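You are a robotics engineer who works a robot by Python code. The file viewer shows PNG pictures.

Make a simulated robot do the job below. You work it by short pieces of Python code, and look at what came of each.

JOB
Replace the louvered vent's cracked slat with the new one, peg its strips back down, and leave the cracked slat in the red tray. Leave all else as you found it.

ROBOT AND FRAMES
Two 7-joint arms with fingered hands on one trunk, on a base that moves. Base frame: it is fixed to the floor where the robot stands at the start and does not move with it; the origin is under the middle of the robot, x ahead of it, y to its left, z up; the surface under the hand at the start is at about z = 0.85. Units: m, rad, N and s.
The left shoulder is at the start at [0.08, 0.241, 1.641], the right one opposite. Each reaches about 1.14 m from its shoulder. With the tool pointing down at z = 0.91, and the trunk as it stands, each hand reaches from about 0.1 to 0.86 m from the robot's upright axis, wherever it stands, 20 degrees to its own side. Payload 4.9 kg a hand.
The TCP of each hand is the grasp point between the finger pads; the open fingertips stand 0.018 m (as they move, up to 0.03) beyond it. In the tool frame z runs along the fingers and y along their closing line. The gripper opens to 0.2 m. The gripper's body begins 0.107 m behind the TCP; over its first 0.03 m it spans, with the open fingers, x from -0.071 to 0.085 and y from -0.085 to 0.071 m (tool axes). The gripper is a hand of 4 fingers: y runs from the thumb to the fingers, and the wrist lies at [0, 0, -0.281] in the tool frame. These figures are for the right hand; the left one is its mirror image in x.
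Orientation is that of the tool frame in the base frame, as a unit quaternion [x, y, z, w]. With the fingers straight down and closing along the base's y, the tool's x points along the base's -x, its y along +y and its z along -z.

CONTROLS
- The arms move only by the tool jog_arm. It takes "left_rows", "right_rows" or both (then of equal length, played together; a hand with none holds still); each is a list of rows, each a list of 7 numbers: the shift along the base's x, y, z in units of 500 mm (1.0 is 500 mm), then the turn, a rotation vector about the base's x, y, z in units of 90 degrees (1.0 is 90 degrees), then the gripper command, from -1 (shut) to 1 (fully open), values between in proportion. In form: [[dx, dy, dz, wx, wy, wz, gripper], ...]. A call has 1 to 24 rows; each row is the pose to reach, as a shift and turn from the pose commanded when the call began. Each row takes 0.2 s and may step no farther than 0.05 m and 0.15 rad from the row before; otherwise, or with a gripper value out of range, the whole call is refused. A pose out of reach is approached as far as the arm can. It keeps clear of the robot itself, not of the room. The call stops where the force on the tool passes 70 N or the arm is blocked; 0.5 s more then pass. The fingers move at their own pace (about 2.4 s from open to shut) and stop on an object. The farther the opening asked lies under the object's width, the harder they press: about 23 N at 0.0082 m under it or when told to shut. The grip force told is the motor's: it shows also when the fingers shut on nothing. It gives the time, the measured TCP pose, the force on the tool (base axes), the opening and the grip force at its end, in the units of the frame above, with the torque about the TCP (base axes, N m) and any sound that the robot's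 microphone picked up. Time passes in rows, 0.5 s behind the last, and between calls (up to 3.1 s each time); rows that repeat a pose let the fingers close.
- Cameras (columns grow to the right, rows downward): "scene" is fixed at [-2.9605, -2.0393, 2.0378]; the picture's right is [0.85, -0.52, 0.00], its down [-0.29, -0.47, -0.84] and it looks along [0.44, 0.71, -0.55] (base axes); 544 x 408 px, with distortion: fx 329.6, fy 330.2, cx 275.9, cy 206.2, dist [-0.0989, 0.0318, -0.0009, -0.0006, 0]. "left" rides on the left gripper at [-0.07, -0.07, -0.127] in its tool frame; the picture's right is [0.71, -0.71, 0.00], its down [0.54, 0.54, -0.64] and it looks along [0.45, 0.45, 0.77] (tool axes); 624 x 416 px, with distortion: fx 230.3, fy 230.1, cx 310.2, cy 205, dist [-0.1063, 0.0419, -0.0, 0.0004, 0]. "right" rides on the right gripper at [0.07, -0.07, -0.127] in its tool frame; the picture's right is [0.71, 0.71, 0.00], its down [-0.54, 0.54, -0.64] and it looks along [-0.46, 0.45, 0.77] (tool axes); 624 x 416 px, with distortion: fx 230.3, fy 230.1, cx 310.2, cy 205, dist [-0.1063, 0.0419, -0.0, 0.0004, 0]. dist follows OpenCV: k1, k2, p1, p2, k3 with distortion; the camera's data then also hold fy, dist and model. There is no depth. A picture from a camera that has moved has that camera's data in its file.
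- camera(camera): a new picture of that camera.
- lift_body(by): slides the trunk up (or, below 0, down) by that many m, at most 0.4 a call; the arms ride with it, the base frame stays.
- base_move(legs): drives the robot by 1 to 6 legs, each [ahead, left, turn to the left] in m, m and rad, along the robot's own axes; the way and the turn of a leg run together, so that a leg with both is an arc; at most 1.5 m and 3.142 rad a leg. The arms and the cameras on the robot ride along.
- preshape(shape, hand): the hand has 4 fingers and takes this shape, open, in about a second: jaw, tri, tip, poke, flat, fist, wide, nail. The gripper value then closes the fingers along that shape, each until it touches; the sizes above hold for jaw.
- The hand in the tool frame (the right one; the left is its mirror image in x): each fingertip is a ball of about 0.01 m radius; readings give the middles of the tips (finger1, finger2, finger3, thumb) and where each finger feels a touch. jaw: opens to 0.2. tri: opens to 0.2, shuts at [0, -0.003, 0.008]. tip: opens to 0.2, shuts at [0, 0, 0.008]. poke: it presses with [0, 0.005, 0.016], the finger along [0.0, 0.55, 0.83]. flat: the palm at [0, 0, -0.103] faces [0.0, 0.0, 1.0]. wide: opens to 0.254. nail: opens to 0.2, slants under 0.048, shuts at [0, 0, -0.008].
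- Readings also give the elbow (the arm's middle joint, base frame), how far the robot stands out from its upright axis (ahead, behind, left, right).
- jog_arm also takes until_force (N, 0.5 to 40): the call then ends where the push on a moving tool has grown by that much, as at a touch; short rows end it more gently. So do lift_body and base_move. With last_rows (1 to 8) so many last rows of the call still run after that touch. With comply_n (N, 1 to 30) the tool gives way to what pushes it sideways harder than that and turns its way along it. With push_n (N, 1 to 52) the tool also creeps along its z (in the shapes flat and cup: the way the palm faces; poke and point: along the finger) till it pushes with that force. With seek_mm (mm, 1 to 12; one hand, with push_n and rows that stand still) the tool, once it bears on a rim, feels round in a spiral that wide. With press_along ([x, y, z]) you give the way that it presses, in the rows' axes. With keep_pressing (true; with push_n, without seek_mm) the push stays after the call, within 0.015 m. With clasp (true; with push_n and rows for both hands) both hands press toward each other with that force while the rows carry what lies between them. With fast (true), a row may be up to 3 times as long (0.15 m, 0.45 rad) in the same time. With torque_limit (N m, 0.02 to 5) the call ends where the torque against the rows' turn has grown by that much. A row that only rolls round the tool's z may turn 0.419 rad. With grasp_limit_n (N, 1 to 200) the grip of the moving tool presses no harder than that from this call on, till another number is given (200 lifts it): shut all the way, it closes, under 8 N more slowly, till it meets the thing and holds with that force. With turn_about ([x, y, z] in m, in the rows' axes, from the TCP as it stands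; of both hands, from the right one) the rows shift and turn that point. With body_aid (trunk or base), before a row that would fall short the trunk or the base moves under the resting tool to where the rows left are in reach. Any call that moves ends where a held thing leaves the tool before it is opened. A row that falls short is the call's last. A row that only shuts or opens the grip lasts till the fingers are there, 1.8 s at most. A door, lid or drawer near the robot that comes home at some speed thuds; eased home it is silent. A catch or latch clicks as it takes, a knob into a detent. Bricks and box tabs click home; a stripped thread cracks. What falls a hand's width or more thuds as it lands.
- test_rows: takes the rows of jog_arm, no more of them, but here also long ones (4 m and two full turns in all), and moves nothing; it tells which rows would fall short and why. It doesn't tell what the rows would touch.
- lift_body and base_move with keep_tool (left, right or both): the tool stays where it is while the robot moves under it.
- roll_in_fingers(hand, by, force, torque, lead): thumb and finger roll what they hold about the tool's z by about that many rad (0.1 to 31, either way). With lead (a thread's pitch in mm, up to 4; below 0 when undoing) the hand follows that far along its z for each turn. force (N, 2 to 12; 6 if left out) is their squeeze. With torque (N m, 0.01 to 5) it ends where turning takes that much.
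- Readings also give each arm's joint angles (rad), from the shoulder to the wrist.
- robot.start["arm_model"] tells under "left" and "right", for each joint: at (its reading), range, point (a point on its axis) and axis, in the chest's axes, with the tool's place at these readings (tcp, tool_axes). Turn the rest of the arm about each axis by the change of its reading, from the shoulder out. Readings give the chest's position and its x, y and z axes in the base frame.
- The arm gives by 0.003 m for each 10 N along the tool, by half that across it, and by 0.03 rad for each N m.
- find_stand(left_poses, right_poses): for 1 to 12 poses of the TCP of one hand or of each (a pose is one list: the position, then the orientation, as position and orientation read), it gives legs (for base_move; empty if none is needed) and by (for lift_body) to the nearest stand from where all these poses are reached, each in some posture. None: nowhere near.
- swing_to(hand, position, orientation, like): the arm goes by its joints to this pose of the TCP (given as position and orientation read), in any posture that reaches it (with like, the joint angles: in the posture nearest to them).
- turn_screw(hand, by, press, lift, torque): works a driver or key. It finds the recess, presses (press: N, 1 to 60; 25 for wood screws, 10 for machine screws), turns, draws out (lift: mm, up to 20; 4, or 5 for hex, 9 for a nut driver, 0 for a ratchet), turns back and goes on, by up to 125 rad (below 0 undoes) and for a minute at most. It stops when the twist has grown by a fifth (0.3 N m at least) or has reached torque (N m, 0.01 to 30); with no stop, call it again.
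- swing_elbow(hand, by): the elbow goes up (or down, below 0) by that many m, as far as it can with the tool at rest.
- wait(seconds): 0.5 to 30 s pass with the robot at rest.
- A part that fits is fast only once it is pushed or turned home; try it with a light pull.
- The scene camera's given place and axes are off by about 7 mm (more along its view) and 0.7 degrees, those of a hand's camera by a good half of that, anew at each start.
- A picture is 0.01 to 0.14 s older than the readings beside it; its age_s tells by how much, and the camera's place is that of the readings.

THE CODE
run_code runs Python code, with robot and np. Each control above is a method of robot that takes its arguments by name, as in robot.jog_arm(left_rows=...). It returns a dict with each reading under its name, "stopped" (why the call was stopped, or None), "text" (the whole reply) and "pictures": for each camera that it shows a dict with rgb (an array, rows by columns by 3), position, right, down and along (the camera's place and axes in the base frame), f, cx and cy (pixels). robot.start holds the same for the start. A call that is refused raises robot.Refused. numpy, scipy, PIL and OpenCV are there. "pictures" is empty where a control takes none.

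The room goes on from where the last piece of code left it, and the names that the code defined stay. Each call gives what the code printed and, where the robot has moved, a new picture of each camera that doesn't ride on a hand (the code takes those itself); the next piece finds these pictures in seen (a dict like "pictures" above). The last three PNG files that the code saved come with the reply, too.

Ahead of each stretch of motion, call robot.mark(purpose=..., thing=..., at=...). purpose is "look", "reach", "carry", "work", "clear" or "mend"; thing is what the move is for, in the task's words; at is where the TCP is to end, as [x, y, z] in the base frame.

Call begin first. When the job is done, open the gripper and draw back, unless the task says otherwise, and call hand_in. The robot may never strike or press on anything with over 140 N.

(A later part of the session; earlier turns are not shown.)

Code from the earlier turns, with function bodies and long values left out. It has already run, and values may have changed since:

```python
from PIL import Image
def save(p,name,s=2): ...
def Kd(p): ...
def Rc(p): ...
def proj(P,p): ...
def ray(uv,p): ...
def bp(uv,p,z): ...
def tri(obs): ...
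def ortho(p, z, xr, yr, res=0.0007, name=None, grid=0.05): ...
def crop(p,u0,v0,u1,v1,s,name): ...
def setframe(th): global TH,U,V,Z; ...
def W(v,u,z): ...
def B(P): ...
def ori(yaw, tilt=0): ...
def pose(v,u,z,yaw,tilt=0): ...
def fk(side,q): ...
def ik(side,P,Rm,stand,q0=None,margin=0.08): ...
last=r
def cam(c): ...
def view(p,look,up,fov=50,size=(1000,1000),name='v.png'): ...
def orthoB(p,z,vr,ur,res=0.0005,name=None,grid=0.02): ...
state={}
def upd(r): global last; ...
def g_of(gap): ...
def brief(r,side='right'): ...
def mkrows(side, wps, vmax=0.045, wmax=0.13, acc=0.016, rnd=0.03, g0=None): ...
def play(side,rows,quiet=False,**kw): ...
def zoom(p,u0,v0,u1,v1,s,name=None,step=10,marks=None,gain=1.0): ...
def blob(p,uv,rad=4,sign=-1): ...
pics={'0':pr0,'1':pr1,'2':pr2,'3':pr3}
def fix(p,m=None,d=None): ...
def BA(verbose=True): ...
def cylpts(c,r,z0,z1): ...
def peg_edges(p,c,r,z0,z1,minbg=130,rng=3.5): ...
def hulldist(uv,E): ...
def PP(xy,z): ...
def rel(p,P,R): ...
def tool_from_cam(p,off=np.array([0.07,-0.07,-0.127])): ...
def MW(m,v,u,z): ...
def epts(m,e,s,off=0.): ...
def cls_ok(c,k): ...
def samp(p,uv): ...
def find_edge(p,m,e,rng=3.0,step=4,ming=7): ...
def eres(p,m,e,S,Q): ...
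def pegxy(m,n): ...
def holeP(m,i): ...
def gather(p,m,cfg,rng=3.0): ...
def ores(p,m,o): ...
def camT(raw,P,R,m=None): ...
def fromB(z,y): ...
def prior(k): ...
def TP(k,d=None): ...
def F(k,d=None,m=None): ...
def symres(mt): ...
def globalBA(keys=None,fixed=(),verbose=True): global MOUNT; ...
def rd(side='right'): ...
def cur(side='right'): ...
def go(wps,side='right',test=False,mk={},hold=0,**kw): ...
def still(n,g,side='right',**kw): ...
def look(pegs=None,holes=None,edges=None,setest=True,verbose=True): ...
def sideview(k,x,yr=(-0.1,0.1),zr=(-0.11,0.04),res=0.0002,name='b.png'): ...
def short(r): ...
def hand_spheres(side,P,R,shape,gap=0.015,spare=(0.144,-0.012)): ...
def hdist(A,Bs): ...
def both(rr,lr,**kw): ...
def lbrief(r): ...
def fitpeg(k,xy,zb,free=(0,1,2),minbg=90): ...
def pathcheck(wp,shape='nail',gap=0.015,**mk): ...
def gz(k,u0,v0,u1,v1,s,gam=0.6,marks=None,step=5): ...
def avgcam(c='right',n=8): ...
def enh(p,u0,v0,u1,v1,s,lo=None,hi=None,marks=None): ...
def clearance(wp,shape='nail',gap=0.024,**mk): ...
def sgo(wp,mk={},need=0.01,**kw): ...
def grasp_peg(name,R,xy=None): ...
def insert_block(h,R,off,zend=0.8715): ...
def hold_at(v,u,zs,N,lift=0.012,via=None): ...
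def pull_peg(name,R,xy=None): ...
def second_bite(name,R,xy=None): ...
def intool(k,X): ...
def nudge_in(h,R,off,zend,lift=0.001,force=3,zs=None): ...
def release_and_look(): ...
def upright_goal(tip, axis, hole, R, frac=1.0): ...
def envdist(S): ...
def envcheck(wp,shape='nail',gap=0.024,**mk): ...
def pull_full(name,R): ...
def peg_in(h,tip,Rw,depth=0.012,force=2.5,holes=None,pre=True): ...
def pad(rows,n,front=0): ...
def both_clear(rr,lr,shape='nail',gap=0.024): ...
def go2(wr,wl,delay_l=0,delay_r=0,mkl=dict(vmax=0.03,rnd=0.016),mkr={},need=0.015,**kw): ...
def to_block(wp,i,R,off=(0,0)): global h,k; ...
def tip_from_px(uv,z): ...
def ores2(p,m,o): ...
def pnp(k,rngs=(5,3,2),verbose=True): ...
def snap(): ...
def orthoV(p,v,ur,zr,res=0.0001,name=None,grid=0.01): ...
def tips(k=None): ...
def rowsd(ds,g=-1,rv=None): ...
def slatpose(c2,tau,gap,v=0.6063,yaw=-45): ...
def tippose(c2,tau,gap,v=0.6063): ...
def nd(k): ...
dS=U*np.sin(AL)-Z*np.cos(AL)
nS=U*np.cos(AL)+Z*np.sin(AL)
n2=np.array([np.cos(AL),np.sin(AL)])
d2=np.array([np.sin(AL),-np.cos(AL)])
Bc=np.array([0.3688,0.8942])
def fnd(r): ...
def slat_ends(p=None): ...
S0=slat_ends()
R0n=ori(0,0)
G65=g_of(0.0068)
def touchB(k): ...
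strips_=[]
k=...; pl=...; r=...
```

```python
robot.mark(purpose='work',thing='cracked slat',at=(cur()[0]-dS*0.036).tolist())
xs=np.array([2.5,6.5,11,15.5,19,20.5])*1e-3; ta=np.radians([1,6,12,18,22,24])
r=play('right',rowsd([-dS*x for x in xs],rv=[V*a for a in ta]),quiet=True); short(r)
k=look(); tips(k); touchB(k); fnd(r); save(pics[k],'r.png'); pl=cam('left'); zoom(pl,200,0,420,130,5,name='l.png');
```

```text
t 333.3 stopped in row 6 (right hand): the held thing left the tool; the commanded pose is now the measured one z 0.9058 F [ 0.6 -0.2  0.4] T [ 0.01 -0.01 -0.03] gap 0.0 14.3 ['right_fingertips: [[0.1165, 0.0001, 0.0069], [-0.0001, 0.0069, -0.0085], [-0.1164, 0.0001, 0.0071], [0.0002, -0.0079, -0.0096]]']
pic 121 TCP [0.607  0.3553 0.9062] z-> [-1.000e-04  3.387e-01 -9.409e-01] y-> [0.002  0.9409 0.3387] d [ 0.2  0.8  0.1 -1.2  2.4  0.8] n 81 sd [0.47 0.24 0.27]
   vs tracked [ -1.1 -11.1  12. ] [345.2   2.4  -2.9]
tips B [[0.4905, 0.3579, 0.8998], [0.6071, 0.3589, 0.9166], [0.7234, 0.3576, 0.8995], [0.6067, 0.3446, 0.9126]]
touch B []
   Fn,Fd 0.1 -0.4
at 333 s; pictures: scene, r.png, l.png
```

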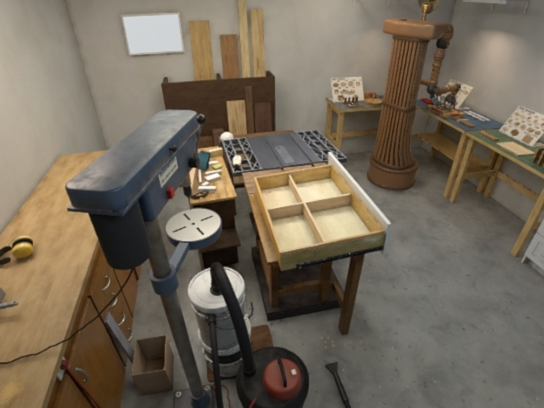

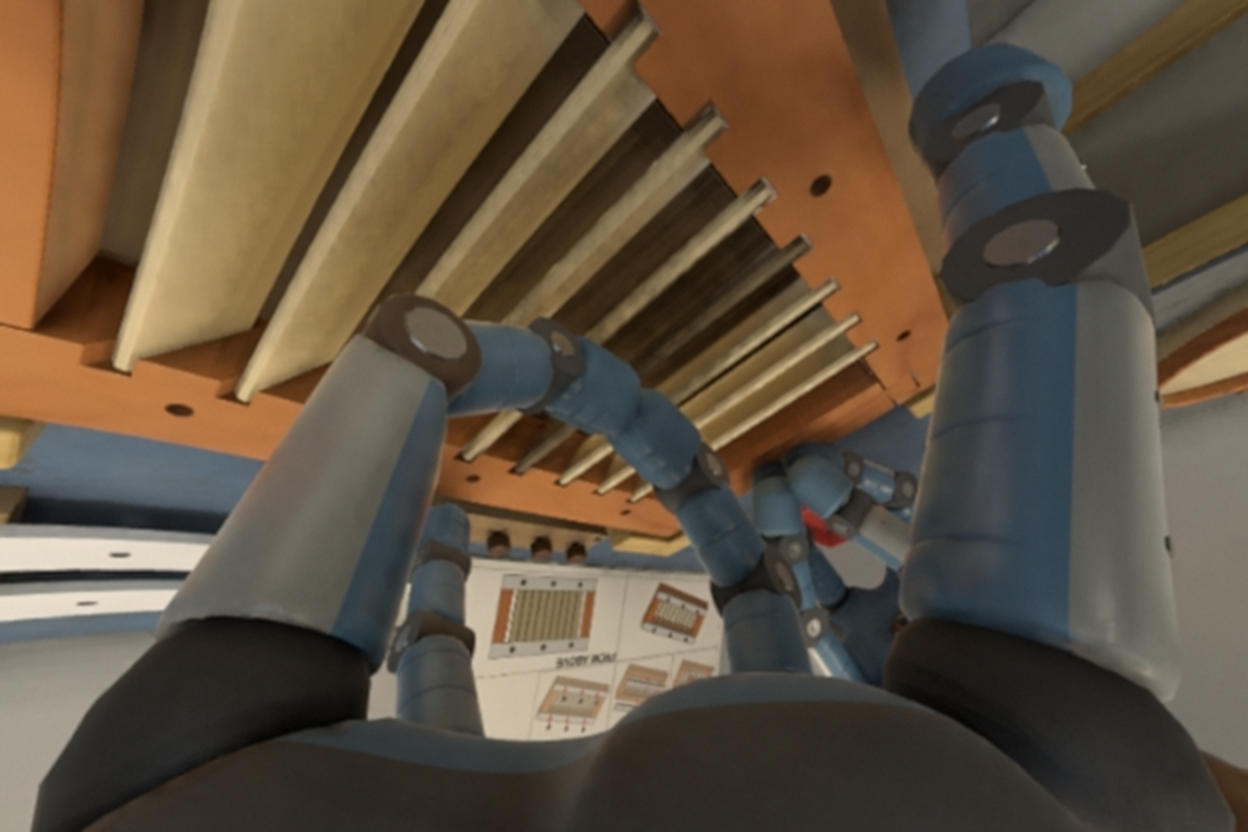

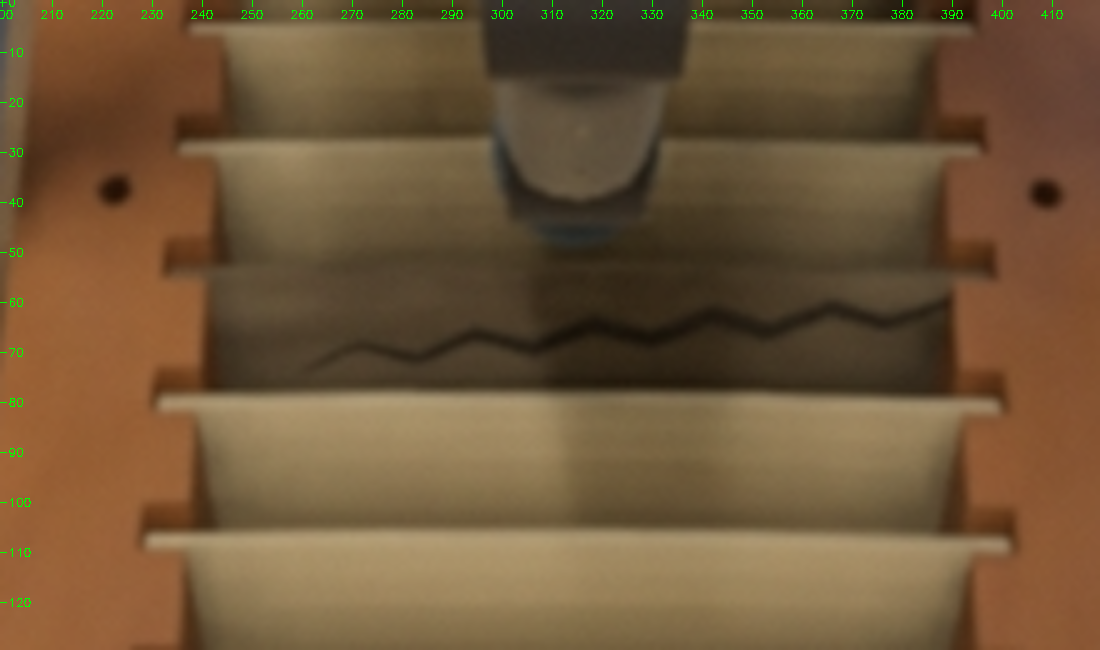

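```python
robot.mark(purpose='mend',thing='cracked slat',at=W(0.6063,0.3691,0.8895).tolist())
state['rightg']=G65
r=go([(W(0.6063,0.3665,0.903),ori(0,3),G65),(W(0.6063,0.3688,0.8965),R0n,G65,0.004)],quiet=True,grasp_limit_n=200,mk=dict(wmax=0.1,rnd=0.004)); short(r); k=look()
r=go([(W(0.6063,0.3688,0.8862),R0n,G65,0.004)],quiet=True); short(r); k=look(); tips(k); touchB(k)
robot.mark(purpose='work',thing='cracked slat',at=(cur()[0]-dS*0.036).tolist())
r=still(2,-1,quiet=True,grasp_limit_n=18); short(r); k=look(); tips(k); touchB(k)
```

```text
t 336.2 None z 0.8973 F [-0.5 -0.3 -0.2] T [ 0.03  0.02 -0.01] gap 0.0065 0.1 ['right_fingertips: [[0.1463, -0.0001, -0.0135], [0.0002, 0.0133, -0.0074], [-0.1458, -0.0005, -0.0133], [-0.0001, -0.0126, -0.0074]]']
pic 122 TCP [0.6063 0.368  0.8974] z-> [ 0.0013  0.0011 -1.    ] y-> [-1.0e-04  1.0e+00  1.1e-03] d [ 0.6  0.5 -0.4 -1.7  0.7 -1. ] n 91 sd [0.31 0.27 0.11]
   vs tracked [ 0.  -0.8  0.9] [ 1.1 -1.3  0.1]
t 337.3 None z 0.8894 F [ 0.2 -0.8  9. ] T [-0.04 -0.   -0.04] gap 0.0074 0.1 ['right_fingertips: [[0.1463, -0.0001, -0.0135], [0.0001, 0.0113, -0.0097], [-0.1458, -0.0005, -0.0133], [0.0005, -0.0126, -0.0087]]', 'right_touch: [-, [0.0001, 0.0236, -0.003], -, [0.0002, -0.0276, -0.0031]]']
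pic 123 TCP [0.6071 0.3698 0.8901] z-> [ 0.0022  0.0014 -1.    ] y-> [4.0e-04 1.0e+00 1.4e-03] d [ 0.1  0.9  0.3 -1.5  1.4 -0.4] n 91 sd [0.4  0.27 0.14]
   vs tracked [0.8 1.  3.9] [ 1.4 -2.2 -0.4]
tips B [[0.4608, 0.3698, 0.9033], [0.607, 0.3811, 0.8998], [0.7529, 0.3693, 0.9037], [0.6066, 0.3572, 0.8988]]
touch B [None, [0.607, 0.3934, 0.8931], None, [0.6069, 0.3422, 0.8932]]
t 338.6 None z 0.8894 F [-0.6 -1.4  8.9] T [-0.11  0.03 -0.07] gap 0.0022 9.9 ['right_fingertips: [[0.1354, 0.0003, -0.0047], [-0.0001, 0.0091, -0.0091], [-0.1347, 0.0003, -0.0045], [-0.0003, -0.0103, -0.008]]', 'right_touch: [-, [0.0002, 0.0056, -0.0008], -, [-0.0002, -0.0112, -0.0012]]']
pic 124 TCP [0.607  0.3695 0.8901] z-> [ 2.5e-03 -6.0e-04 -1.0e+00] y-> [ 1.8e-03  1.0e+00 -6.0e-04] d [ 0.5  0.9  0.8 -0.8  1.2 -0.9] n 78 sd [0.41 0.27 0.15]
   vs tracked [-0.1 -0.3 -0. ] [-2.  -0.3 -1.5]
tips B [[0.4716, 0.3701, 0.8944], [0.6071, 0.3786, 0.8991], [0.7417, 0.3696, 0.8949], [0.6073, 0.3592, 0.8981]]
touch B [None, [0.6068, 0.3751, 0.8908], None, [0.6072, 0.3583, 0.8913]]
at 339 s; pictures: scene
```

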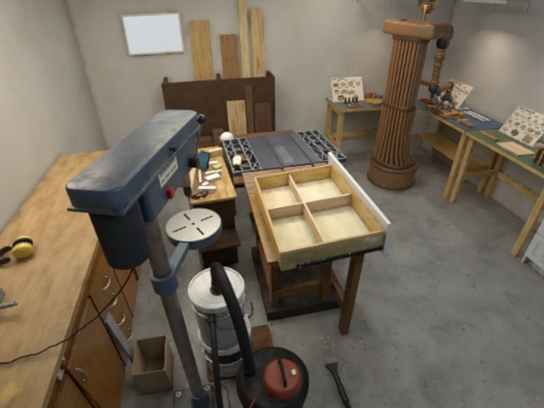

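```python
def pullstep(dd,n=2):
    r=play('right',rowsd([dd*(i+1)/n for i in range(n)]+[dd]*2),quiet=True)
    k=look(verbose=False); pl=cam('left'); strips_.append(zoom(pl,220,10,410,90,4))
    f=np.array(r.get('right_mean force',r['right_ft_force'])); P=B(TP(k)[0])[1:]-Bc
    print(r['stopped'],'gap',r['right_finger_gap'],r['right_finger_force'],'TCP n,d',(P@n2*1000).round(1),(P@d2*1000).round(1),'Fn,Fd,Fv',round(f@nS,1),round(f@dS,1),round(f@V,1),'tips',np.array(r['right_fingertips'])[[1,3],1:].tolist(),'touch',[t[1:] for t in r.get('right_touch',[]) if t])
    return r,k,f
strips_=[]
r,k,f=pullstep(Z*0.003)
for i,st in enumerate([0.002,0.003,0.004,0.004]):
    if r['stopped']: break
    corr=np.clip((f@nS-0.8)*0.3,-0.5,0.5)*1e-3
    r,k,f=pullstep(-dS*st+nS*corr)
Image.fromarray(np.vstack(strips_)).save('l.png'); save(pics[k],'r.png')
```

```text
None gap 0.0003 17.7 TCP n,d -2.6 3.0 Fn,Fd,Fv -0.7 -3.5 -0.1 tips [[0.0044, -0.0118], [-0.0081, -0.009]] touch []
None gap 0.0002 17.7 TCP n,d -2.8 2.7 Fn,Fd,Fv -0.6 -2.6 0.6 tips [[0.0044, -0.0118], [-0.0081, -0.009]] touch []
stopped in row 3 (right hand): the held thing left the tool; the commanded pose is now the measured one gap 0.0 18.1 TCP n,d -4.5 0.4 Fn,Fd,Fv 0.3 -0.3 0.4 tips [[0.0044, -0.0118], [-0.0089, -0.0085]] touch []
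at 342 s; pictures: scene, l.png, r.png
```

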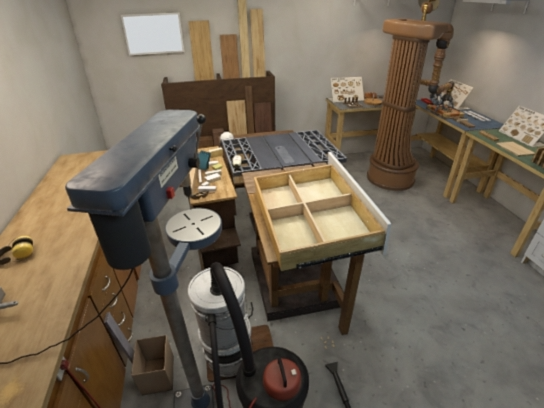

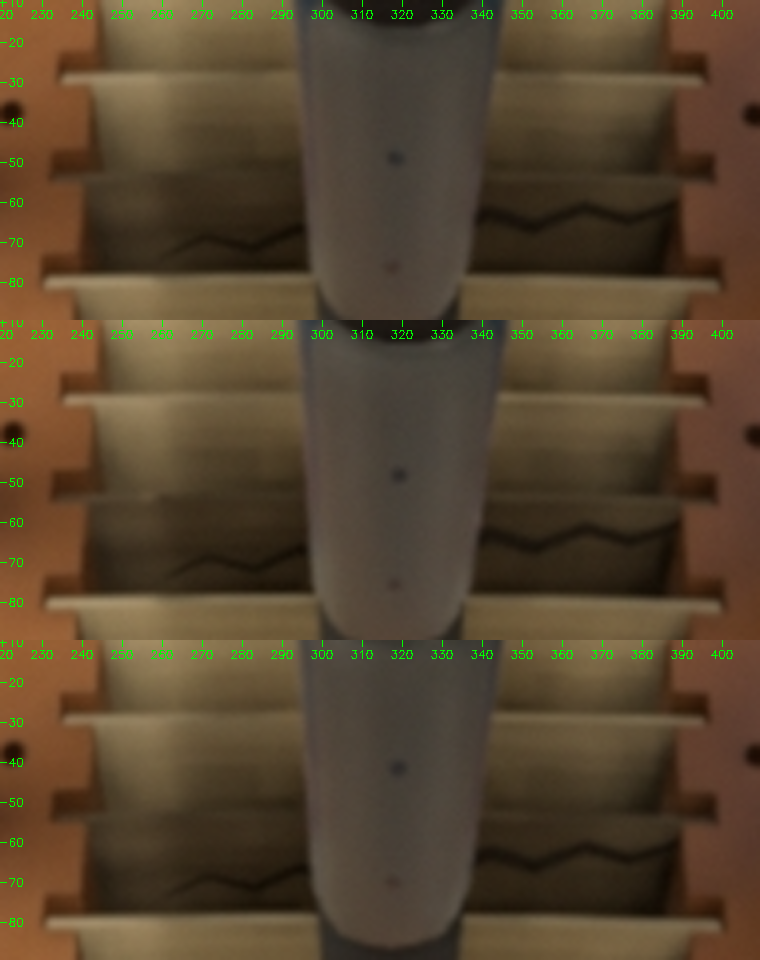

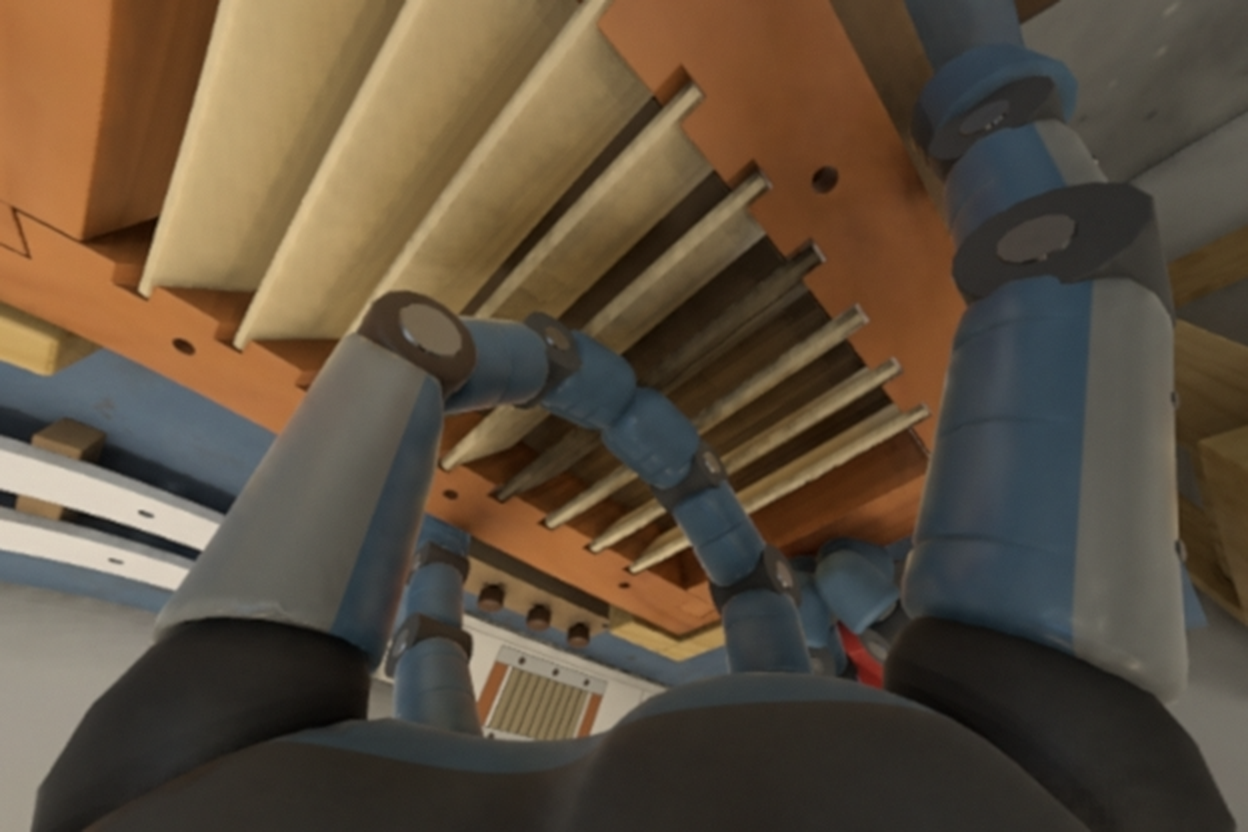

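```python
robot.mark(purpose='mend',thing='cracked slat',at=W(0.6063,0.3691,0.8895).tolist())
state['rightg']=G65
r=go([(W(0.6063,0.3686,0.8955),R0n,G65,0.002)],quiet=True,grasp_limit_n=200,hold=1); short(r); k=look()
r=go([(W(0.6063,0.3686,0.8862),R0n,G65,0.004)],quiet=True); short(r); k=look(); tips(k); touchB(k)
robot.mark(purpose='work',thing='cracked slat',at=(cur()[0]-dS*0.036).tolist())
r=still(2,-1,quiet=True,grasp_limit_n=8); short(r); k=look(); tips(k); touchB(k)
strips_=[]
r,k,f=pullstep(Z*0.003); tips(k); touchB(k)
for st in (0.002,0.003):
    if r['stopped'] or 'right_touch' not in r: break
    r,k,f=pullstep(-dS*st); tips(k); touchB(k)
Image.fromarray(np.vstack(strips_)).save('l.png'); save(pics[k],'r.png')
```

```text
t 343.4 None z 0.8948 F [0.1 0.3 0.5] T [-0.01 -0.   -0.03] gap 0.006 0.0 ['right_fingertips: [[0.1464, -0.0001, -0.0134], [0.001, 0.0131, -0.0084], [-0.1461, -0.0005, -0.0132], [0.0002, -0.0127, -0.0078]]']
pic 128 TCP [0.6053 0.3682 0.8956] z-> [ 0.001   0.0018 -1.    ] y-> [-3.0e-04  1.0e+00  1.8e-03] d [-0.1  0.6  0.  -2.   0.6  0.3] n 88 sd [0.32 0.27 0.11]
   vs tracked [-1.  -0.4  0.1] [ 1.8 -1.   0.3]
t 344.5 None z 0.8903 F [-1.9 -1.   8.4] T [-0.02  0.02 -0.05] gap 0.0067 0.1 ['right_fingertips: [[0.1464, -0.0001, -0.0134], [0.0005, 0.0112, -0.0088], [-0.1461, -0.0005, -0.0132], [-0.0001, -0.0122, -0.0093]]', 'right_touch: [-, [0.0003, 0.0251, -0.0031], -, [-0.0001, -0.0266, -0.0024]]']
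pic 129 TCP [0.6074 0.3694 0.8904] z-> [ 1.9e-03  8.0e-04 -1.0e+00] y-> [6.e-04 1.e+00 8.e-04] d [-0.3  0.6 -0.2 -2.3  1.1 -0.1] n 94 sd [0.4  0.27 0.13]
   vs tracked [1.1 0.8 4.2] [ 0.8 -1.9 -0.6]
tips B [[0.461, 0.3694, 0.9035], [0.6069, 0.3806, 0.8992], [0.7535, 0.3688, 0.9039], [0.6075, 0.3572, 0.8997]]
touch B [None, [0.6071, 0.3945, 0.8935], None, [0.6075, 0.3428, 0.8928]]
t 345.8 None z 0.8898 F [-1.2 -0.2  8.2] T [-0.12 -0.02 -0.02] gap 0.0031 8.1 ['right_fingertips: [[0.1298, -0.0002, -0.0026], [0.0004, 0.0104, -0.0087], [-0.13, 0.0001, -0.0021], [0.0002, -0.0103, -0.0093]]', 'right_touch: [-, [0.0014, 0.0066, -0.0018], -, [-0.0012, -0.0144, -0.0014]]']
pic 130 TCP [0.6078 0.3693 0.8899] z-> [ 1.5e-03 -7.0e-04 -1.0e+00] y-> [ 1.2e-03  1.0e+00 -7.0e-04] d [-0.3  0.5 -0.2 -1.7  1.6 -0.4] n 78 sd [0.42 0.27 0.15]
   vs tracked [ 0.4 -0.1 -0.5] [-1.5  0.4 -0.5]
tips B [[0.478, 0.3693, 0.8923], [0.6074, 0.3797, 0.8986], [0.7378, 0.3693, 0.8922], [0.6075, 0.359, 0.8992]]
touch B [None, [0.6064, 0.3759, 0.8917], None, [0.6089, 0.3549, 0.8913]]
None gap 0.0029 8.1 TCP n,d -1.9 3.3 Fn,Fd,Fv 1.1 -1.2 0.6 tips [[0.0093, -0.01], [-0.0103, -0.0081]] touch [[0.0014, -0.0015], [-0.0071, -0.0015]]
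tips B [[0.491, 0.3693, 0.8848], [0.6072, 0.3787, 0.9004], [0.7234, 0.3694, 0.8841], [0.6068, 0.3591, 0.8985]]
touch B [None, [0.6063, 0.3709, 0.8919], None, [0.6092, 0.3624, 0.8919]]
None gap 0.0029 8.1 TCP n,d -2.4 2.5 Fn,Fd,Fv 3.2 0.3 1.0 tips [[0.0093, -0.01], [-0.0103, -0.0081]] touch [[0.0015, -0.0012], [-0.0036, -0.0002]]
tips B [[0.4917, 0.3683, 0.8833], [0.6061, 0.3779, 0.9007], [0.721, 0.3686, 0.8838], [0.6057, 0.3583, 0.8988]]
touch B [None, [0.6053, 0.3701, 0.8919], None, [0.6071, 0.365, 0.8909]]
None gap 0.0031 4.6 TCP n,d -2.7 -0.1 Fn,Fd,Fv 3.4 -0.1 0.5 tips [[0.0103, -0.0083], [-0.0074, -0.0107]] touch [[0.0033, -0.0014]]
tips B [[0.488, 0.3673, 0.8878], [0.6069, 0.3769, 0.9008], [0.724, 0.3666, 0.8877], [0.6071, 0.3592, 0.9032]]
touch B [None, [0.6072, 0.37, 0.8939], None, None]
at 349 s; pictures: scene, l.png, r.png
```

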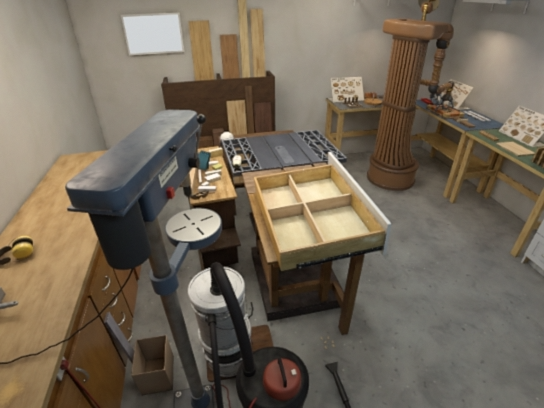

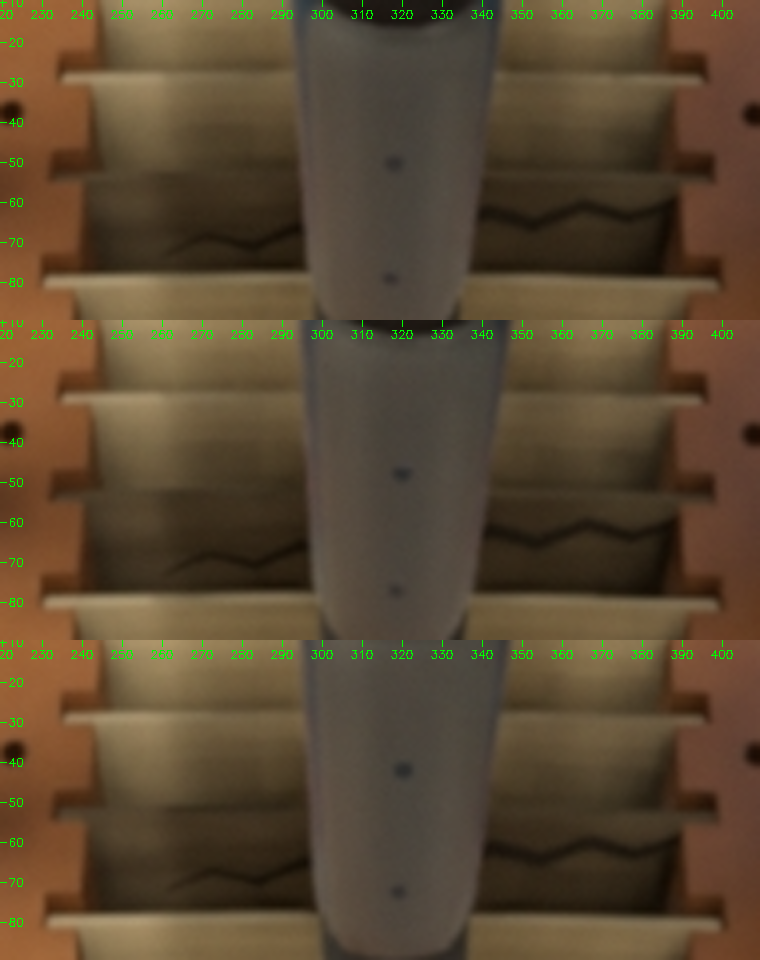

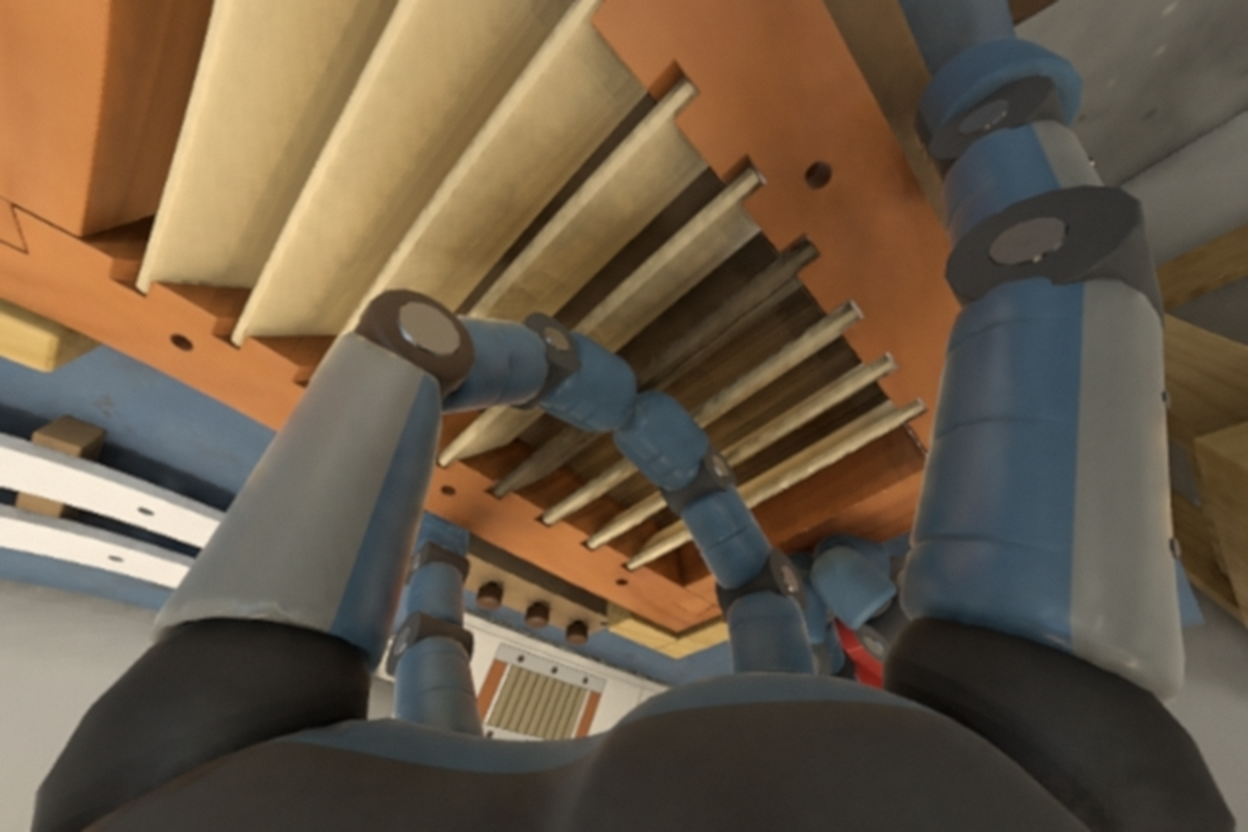

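```python
robot.mark(purpose='mend',thing='cracked slat',at=W(0.6063,0.3691,0.8895).tolist())
state['rightg']=G65; RN4=ori(0,-4)
r=go([(W(0.6063,0.3682,0.8952),RN4,G65,0.002)],quiet=True,grasp_limit_n=200,hold=1,mk=dict(wmax=0.05)); short(r); k=look()
r=go([(W(0.6063,0.3686,0.8848),RN4,G65,0.004)],quiet=True); short(r); k=look(); tips(k); touchB(k)
robot.mark(purpose='work',thing='cracked slat',at=(cur()[0]-dS*0.036).tolist())
r=still(3,-1,quiet=True,grasp_limit_n=10); short(r); k=look(); tips(k); touchB(k)
```

```text
t 356.0 None z 0.8945 F [ 0.2 -0.3  0.4] T [-0.01 -0.03  0.  ] gap 0.007 0.0 ['right_fingertips: [[0.1456, 0.0001, -0.0139], [0.0001, 0.013, -0.0084], [-0.1468, -0.0004, -0.013], [-0.0009, -0.0142, -0.0078]]']
pic 134 TCP [0.6058 0.3678 0.8956] z-> [-0.0031 -0.072  -0.9974] y-> [ 0.      0.9974 -0.072 ] d [ 0.6  0.9  0.8 -1.9  2.1  0.1] n 99 sd [0.3  0.26 0.13]
   vs tracked [-0.5 -0.4  0.4] [-2.3  3.1 -0.2]
t 357.1 None z 0.8899 F [-1.1  1.7 12.4] T [ 0.3  -0.01  0.03] gap 0.0086 0.1 ['right_fingertips: [[0.1456, 0.0001, -0.0139], [0.0015, 0.0088, -0.0121], [-0.1468, -0.0004, -0.013], [-0.0009, -0.0142, -0.0078]]', 'right_touch: [-, [0.0011, 0.0226, -0.0046], -, -]']
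pic 135 TCP [0.6077 0.3703 0.8895] z-> [ 3.00e-04 -6.27e-02 -9.98e-01] y-> [-0.0014  0.998  -0.0627] d [ 0.2  0.3 -0.2 -1.4  0.1 -0.7] n 90 sd [0.29 0.26 0.12]
   vs tracked [1.4 1.7 4.7] [ 7.1 -0.2  1.4]
tips B [[0.4621, 0.3711, 0.9033], [0.6062, 0.3798, 0.901], [0.7545, 0.3709, 0.9025], [0.6086, 0.3566, 0.8981]]
touch B [None, [0.6066, 0.3931, 0.8926], None, None]
t 358.4 None z 0.8876 F [-1.1  0.7 12.2] T [ 0.14  0.03 -0.02] gap 0.0039 5.1 ['right_fingertips: [[0.1351, 0.0002, -0.0039], [0.0001, 0.007, -0.0129], [-0.1343, -0.0007, -0.005], [0.0002, -0.0096, -0.008]]', 'right_touch: [-, [0.0011, 0.0088, -0.0049], -, [-0.0003, -0.003, -0.004]]']
pic 136 TCP [0.6082 0.3688 0.8887] z-> [ 0.0041 -0.0658 -0.9978] y-> [-0.0022  0.9978 -0.0658] d [-0.7 -0.1  0.6 -0.7  1.1 -1. ] n 83 sd [0.3  0.26 0.12]
   vs tracked [ 0.6 -1.4 -0.8] [-3.1 -3.7  1. ]
tips B [[0.4731, 0.369, 0.892], [0.6081, 0.3767, 0.9011], [0.7425, 0.3688, 0.8942], [0.608, 0.3598, 0.8973]]
touch B [None, [0.6071, 0.3779, 0.893], None, [0.6085, 0.3661, 0.8929]]
at 358 s; pictures: scene
```

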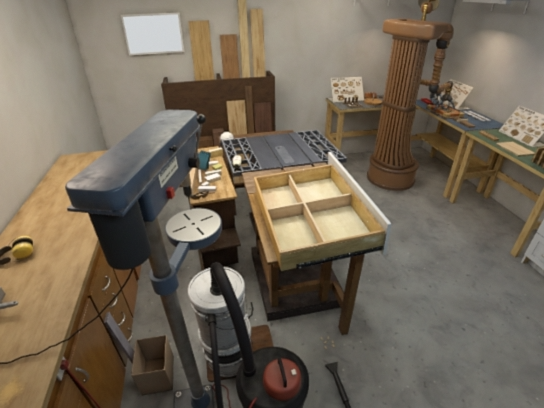

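```python
strips_=[]
for i in range(3):
    r,k,f=pullstep(Z*0.002,n=1); tips(k); touchB(k)
    if r['stopped'] or 'right_touch' not in r or f[2]<2: break
Image.fromarray(np.vstack(strips_)).save('l.png'); save(pics[k],'r.png')
```

```text
None gap 0.0037 4.7 TCP n,d -3.4 3.7 Fn,Fd,Fv 3.5 -5.3 0.3 tips [[0.0067, -0.0114], [-0.0096, -0.008]] touch [[0.0054, -0.005], [-0.0035, -0.0035]]
tips B [[0.4766, 0.3678, 0.8905], [0.6082, 0.376, 0.9001], [0.7406, 0.3703, 0.8911], [0.608, 0.3595, 0.8978]]
touch B [None, [0.6065, 0.3743, 0.8938], None, [0.6084, 0.3653, 0.8929]]
None gap 0.0022 10.0 TCP n,d -3.8 2.9 Fn,Fd,Fv 1.4 -1.9 0.4 tips [[0.0058, -0.0123], [-0.009, -0.009]] touch []
tips B [[0.4833, 0.3673, 0.8872], [0.6076, 0.3744, 0.9014], [0.7339, 0.3681, 0.8884], [0.6077, 0.3594, 0.8991]]
touch B []
at 360 s; pictures: scene, l.png, r.png
```

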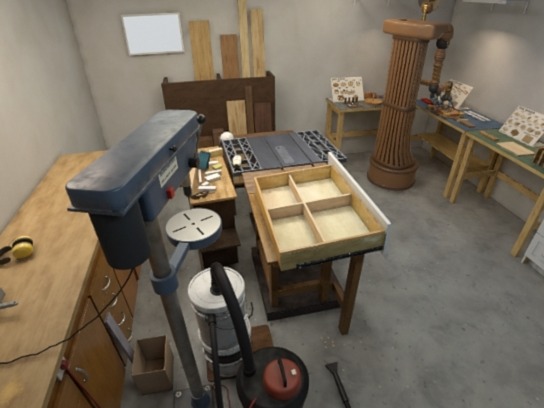

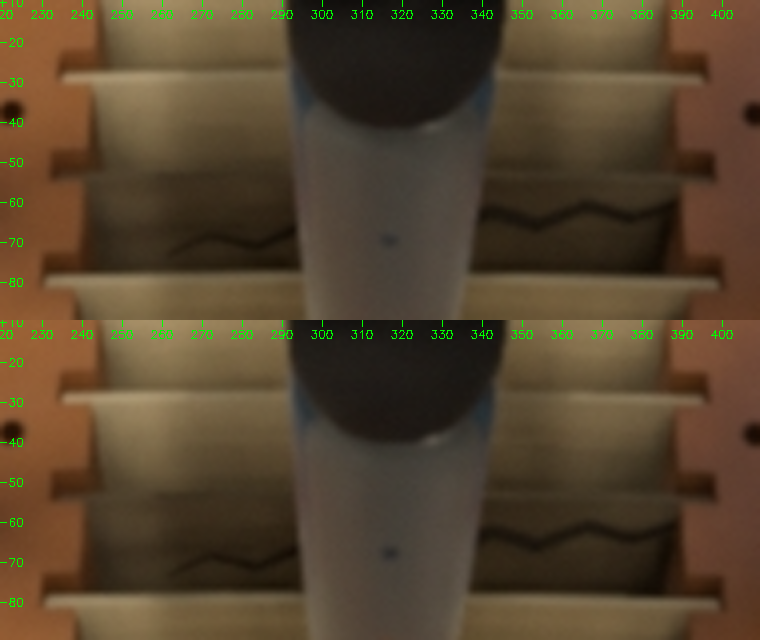

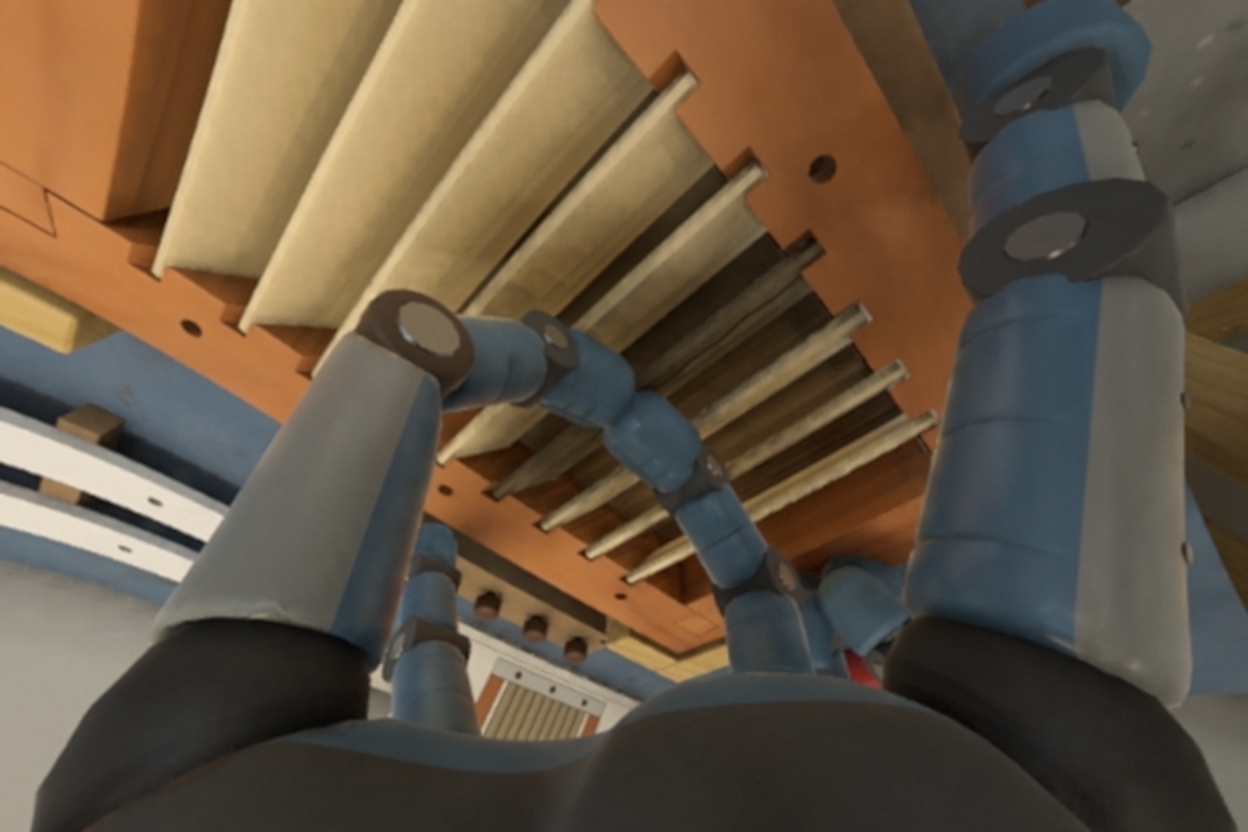

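```python
robot.mark(purpose='mend',thing='cracked slat',at=W(0.6063,0.3691,0.8895).tolist())
state['rightg']=G65; RN0=ori(0,-0.5)
r=go([(W(0.6063,0.3686,0.8945),RN0,G65,0.002)],quiet=True,grasp_limit_n=200,hold=1,mk=dict(wmax=0.05)); short(r); k=look()
r=go([(W(0.6063,0.3688,0.8856),RN0,G65,0.004)],quiet=True); short(r); k=look(); tips(k); touchB(k)
robot.mark(purpose='work',thing='cracked slat',at=(cur()[0]-dS*0.036).tolist())
r=still(3,-1,quiet=True,grasp_limit_n=6); short(r); k=look(); tips(k); touchB(k)
strips_=[]
r=play('right',rowsd([Z*0.0015,Z*0.003]),quiet=True,grasp_limit_n=11); short(r); k=look(); tips(k); touchB(k); fnd(r)
```

```text
t 367.1 None z 0.8926 F [ 0.3 -0.1 -1.1] T [-0.01 -0.   -0.02] gap 0.0055 0.0 ['right_fingertips: [[0.1455, -0.0001, -0.0131], [0.0001, 0.0132, -0.0063], [-0.1452, 0.0007, -0.013], [-0.0001, -0.0128, -0.0081]]']
pic 139 TCP [0.606 0.368 0.893] z-> [ 0.0032 -0.0072 -1.    ] y-> [ 9.0e-04  1.0e+00 -7.2e-03] d [ 0.1  0.6 -0.1 -1.3  0.9 -0.8] n 93 sd [0.4  0.27 0.14]
   vs tracked [-0.3 -0.6 -1.5] [ 1.5 -3.3 -0.9]
t 368.0 None z 0.89 F [-1.4  0.6 10.4] T [ 0.11 -0.03 -0.02] gap 0.0077 0.0 ['right_fingertips: [[0.1462, -0.0001, -0.0138], [-0.0006, 0.0111, -0.0104], [-0.1452, 0.0007, -0.013], [-0.0004, -0.0115, -0.0095]]', 'right_touch: [-, [0.0001, 0.0239, -0.0039], -, [-0.0001, -0.0281, -0.0023]]']
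pic 140 TCP [0.6065 0.3703 0.8899] z-> [ 7.0e-04 -7.8e-03 -1.0e+00] y-> [-7.0e-04  1.0e+00 -7.8e-03] d [ 0.2  0.5 -0.  -2.  -1.  -0.8] n 91 sd [0.4  0.27 0.13]
   vs tracked [0.2 1.5 4.3] [ 0.9 -0.7  0.8]
tips B [[0.4603, 0.3702, 0.9035], [0.607, 0.3815, 0.9002], [0.7517, 0.3712, 0.903], [0.6069, 0.3589, 0.8994]]
touch B [None, [0.6063, 0.3942, 0.8936], None, [0.6066, 0.3422, 0.8924]]
t 369.5 None z 0.8893 F [-0.4 -0.8 10.6] T [-0.11  0.04  0.  ] gap 0.0032 6.1 ['right_fingertips: [[0.1275, -0.0001, 0.0002], [0.0001, 0.0092, -0.01], [-0.1256, 0.0004, -0.0003], [-0.0001, -0.0102, -0.0084]]', 'right_touch: [-, [-0.0002, 0.0083, -0.0021], -, [0.0003, -0.0119, -0.0027]]']
pic 141 TCP [0.606  0.3695 0.8896] z-> [-0.0037 -0.0146 -0.9999] y-> [ 0.0018  0.9999 -0.0146] d [ 0.4  0.1  0.2 -1.8  1.3 -1.2] n 77 sd [0.41 0.27 0.14]
   vs tracked [-0.5 -0.8 -0.2] [-6.8  4.4 -2.6]
tips B [[0.4785, 0.3696, 0.8899], [0.6059, 0.3789, 0.8995], [0.7316, 0.3697, 0.8895], [0.6061, 0.3594, 0.8982]]
touch B [None, [0.6062, 0.3778, 0.8916], None, [0.6057, 0.3577, 0.8925]]
t 370.1 None z 0.89 F [ 2.8 -1.6  2.4] T [ 0.02 -0.02  0.02] gap 0.0024 11.3 ['right_fingertips: [[0.1169, 0.0004, 0.0061], [-0.0002, 0.0085, -0.011], [-0.1169, 0.0009, 0.0054], [-0.0001, -0.0102, -0.0084]]', 'right_touch: [-, [0.0001, 0.0014, -0.002], -, [0.0001, -0.0042, -0.0002]]']
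pic 142 TCP [0.606  0.3695 0.8901] z-> [-0.0048 -0.0142 -0.9999] y-> [ 0.0011  0.9999 -0.0142] d [ 0.4  0.6 -0.5 -1.3  2.3 -2.1] n 75 sd [0.42 0.27 0.15]
   vs tracked [ 0.  -0.   0.5] [0.4 1.1 0.6]
tips B [[0.4891, 0.3699, 0.8846], [0.6063, 0.3781, 0.901], [0.7229, 0.3702, 0.8841], [0.6061, 0.3594, 0.8986]]
touch B [None, [0.6059, 0.3709, 0.8921], None, [0.6059, 0.3653, 0.8904]]
   Fn,Fd 0.3 -2.9
at 370 s; pictures: scene
```

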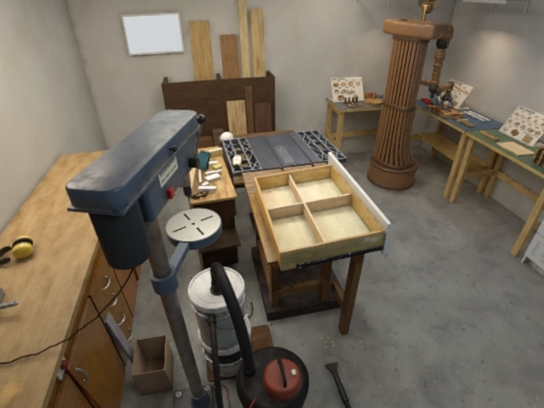

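```python
r,k,f=pullstep(Z*0.0008-dS*0.0015+V*0.0004); tips(k); touchB(k)
for st in (0.002,0.002,0.003):
    if r['stopped'] or 'right_touch' not in r or r['right_touch'][3] is None: break
    corr=np.clip((f@nS)*0.3,-0.4,0.6)*1e-3; cv=np.clip((f@V)*0.2,-0.4,0.4)*1e-3
    r,k,f=pullstep(-dS*st+nS*corr+V*cv); touchB(k)
Image.fromarray(np.vstack(strips_)).save('l.png'); save(pics[k],'r.png')
```

```text
stopped in row 4 (right hand): the held thing left the tool; the commanded pose is now the measured one gap 0.0004 11.0 TCP n,d -2.4 1.8 Fn,Fd,Fv -1.5 -0.4 -0.4 tips [[0.0059, -0.0117], [-0.0089, -0.0091]] touch []
tips B [[0.4905, 0.3681, 0.8859], [0.6057, 0.3741, 0.9029], [0.7215, 0.3683, 0.8842], [0.6056, 0.3593, 0.9005]]
touch B []
at 371 s; pictures: scene, l.png, r.png
```

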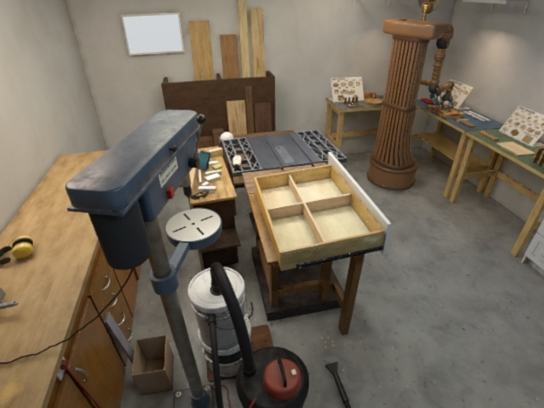

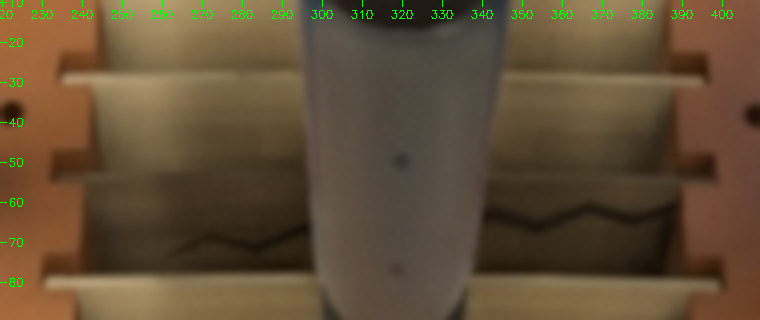

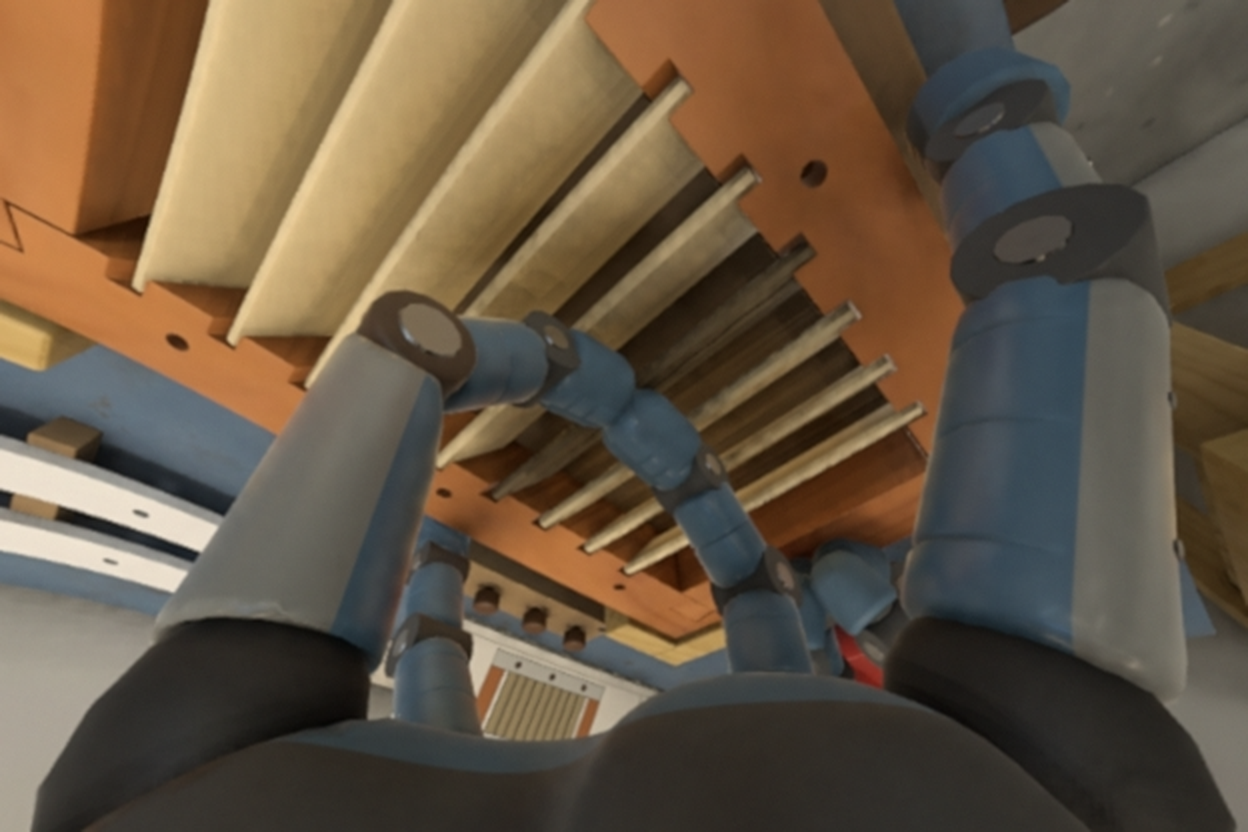

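```python
Bc=np.array([0.3682,0.8932])
TAU=17; RS=ori(-45,TAU); zt=RS.apply([0,0,1]); GS=W(0.6063,0.3641,0.9062); G12=g_of(0.0125)
robot.mark(purpose='mend',thing='cracked slat',at=GS.tolist())
Pp=W(0.6063,0.338,0.94)
state['rightg']=g_of(0.012)
r=go([(cur()[0]+Z*0.008-U*0.002,cur()[1],g_of(0.012)),(Pp,ori(-25,0),g_of(0.04))],quiet=True,grasp_limit_n=200,mk=dict(rnd=0.012)); short(r)
r=upd(robot.preshape(shape='jaw',hand='right')); short(r)
state['rightg']=G12
r=go([(W(0.6063,0.345,0.942),ori(-45,6),G12)],quiet=True,mk=dict(wmax=0.06)); short(r)
if last['right_finger_gap']<0.06:
    r=go([(GS-zt*0.012,RS,G12,0.008)],quiet=True,mk=dict(wmax=0.08)); short(r)
    k=look(); save(pics[k],'r.png'); tips(k)
```

```text
t 373.5 None z 0.9392 F [-0.4 -0.1  0.3] T [ 0.01 -0.04  0.  ] gap 0.0394 0.1 ['right_fingertips: [[0.1465, -0.0004, -0.0132], [0.0002, 0.0301, -0.0078], [-0.1455, -0.0001, -0.0137], [0.0003, -0.0293, -0.0076]]']
t 374.4 None z 0.9391 F [ 0.1  0.4 -0.1] T [0.03 0.05 0.01] gap 0.1926 0.0 ['right_fingertips: [[0.1094, 0.0001, 0.0087], [-0.001, 0.1075, 0.0084], [-0.1105, 0.0001, 0.0076], [0.0003, -0.1063, 0.0095]]']
t 376.8 None z 0.9408 F [-0.5  0.   0.2] T [0.01 0.   0.01] gap 0.0584 0.0 ['right_fingertips: [[0.0351, -0.0008, 0.009], [0.0005, 0.0363, 0.0088], [-0.0353, 0.0001, 0.0085], [0.0, -0.045, 0.0076]]']
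t 380.0 None z 0.9165 F [-0.1 -0.6  0.2] T [0.01 0.   0.  ] gap 0.0126 0.1 ['right_fingertips: [[0.0145, 0.0003, 0.0074], [-0.0002, 0.0155, 0.0076], [-0.0144, 0.0004, 0.0077], [-0.0001, -0.0156, 0.0072]]']
pic 144 TCP [0.6065 0.3606 0.9174] z-> [ 7.000e-04  2.862e-01 -9.582e-01] y-> [0.7047 0.6797 0.2036] d [ 0.4  1.5 -0.  -3.5  0.6 -0.7] n 140 sd [0.13 0.2  0.07]
   vs tracked [ 0.2  0.  -0.2] [-6.5 -1.7  3. ]
tips B [[0.5964, 0.3727, 0.9133], [0.6175, 0.3732, 0.9133], [0.617, 0.3534, 0.9072], [0.5956, 0.352, 0.9073]]
at 380 s; pictures: scene, r.png
```

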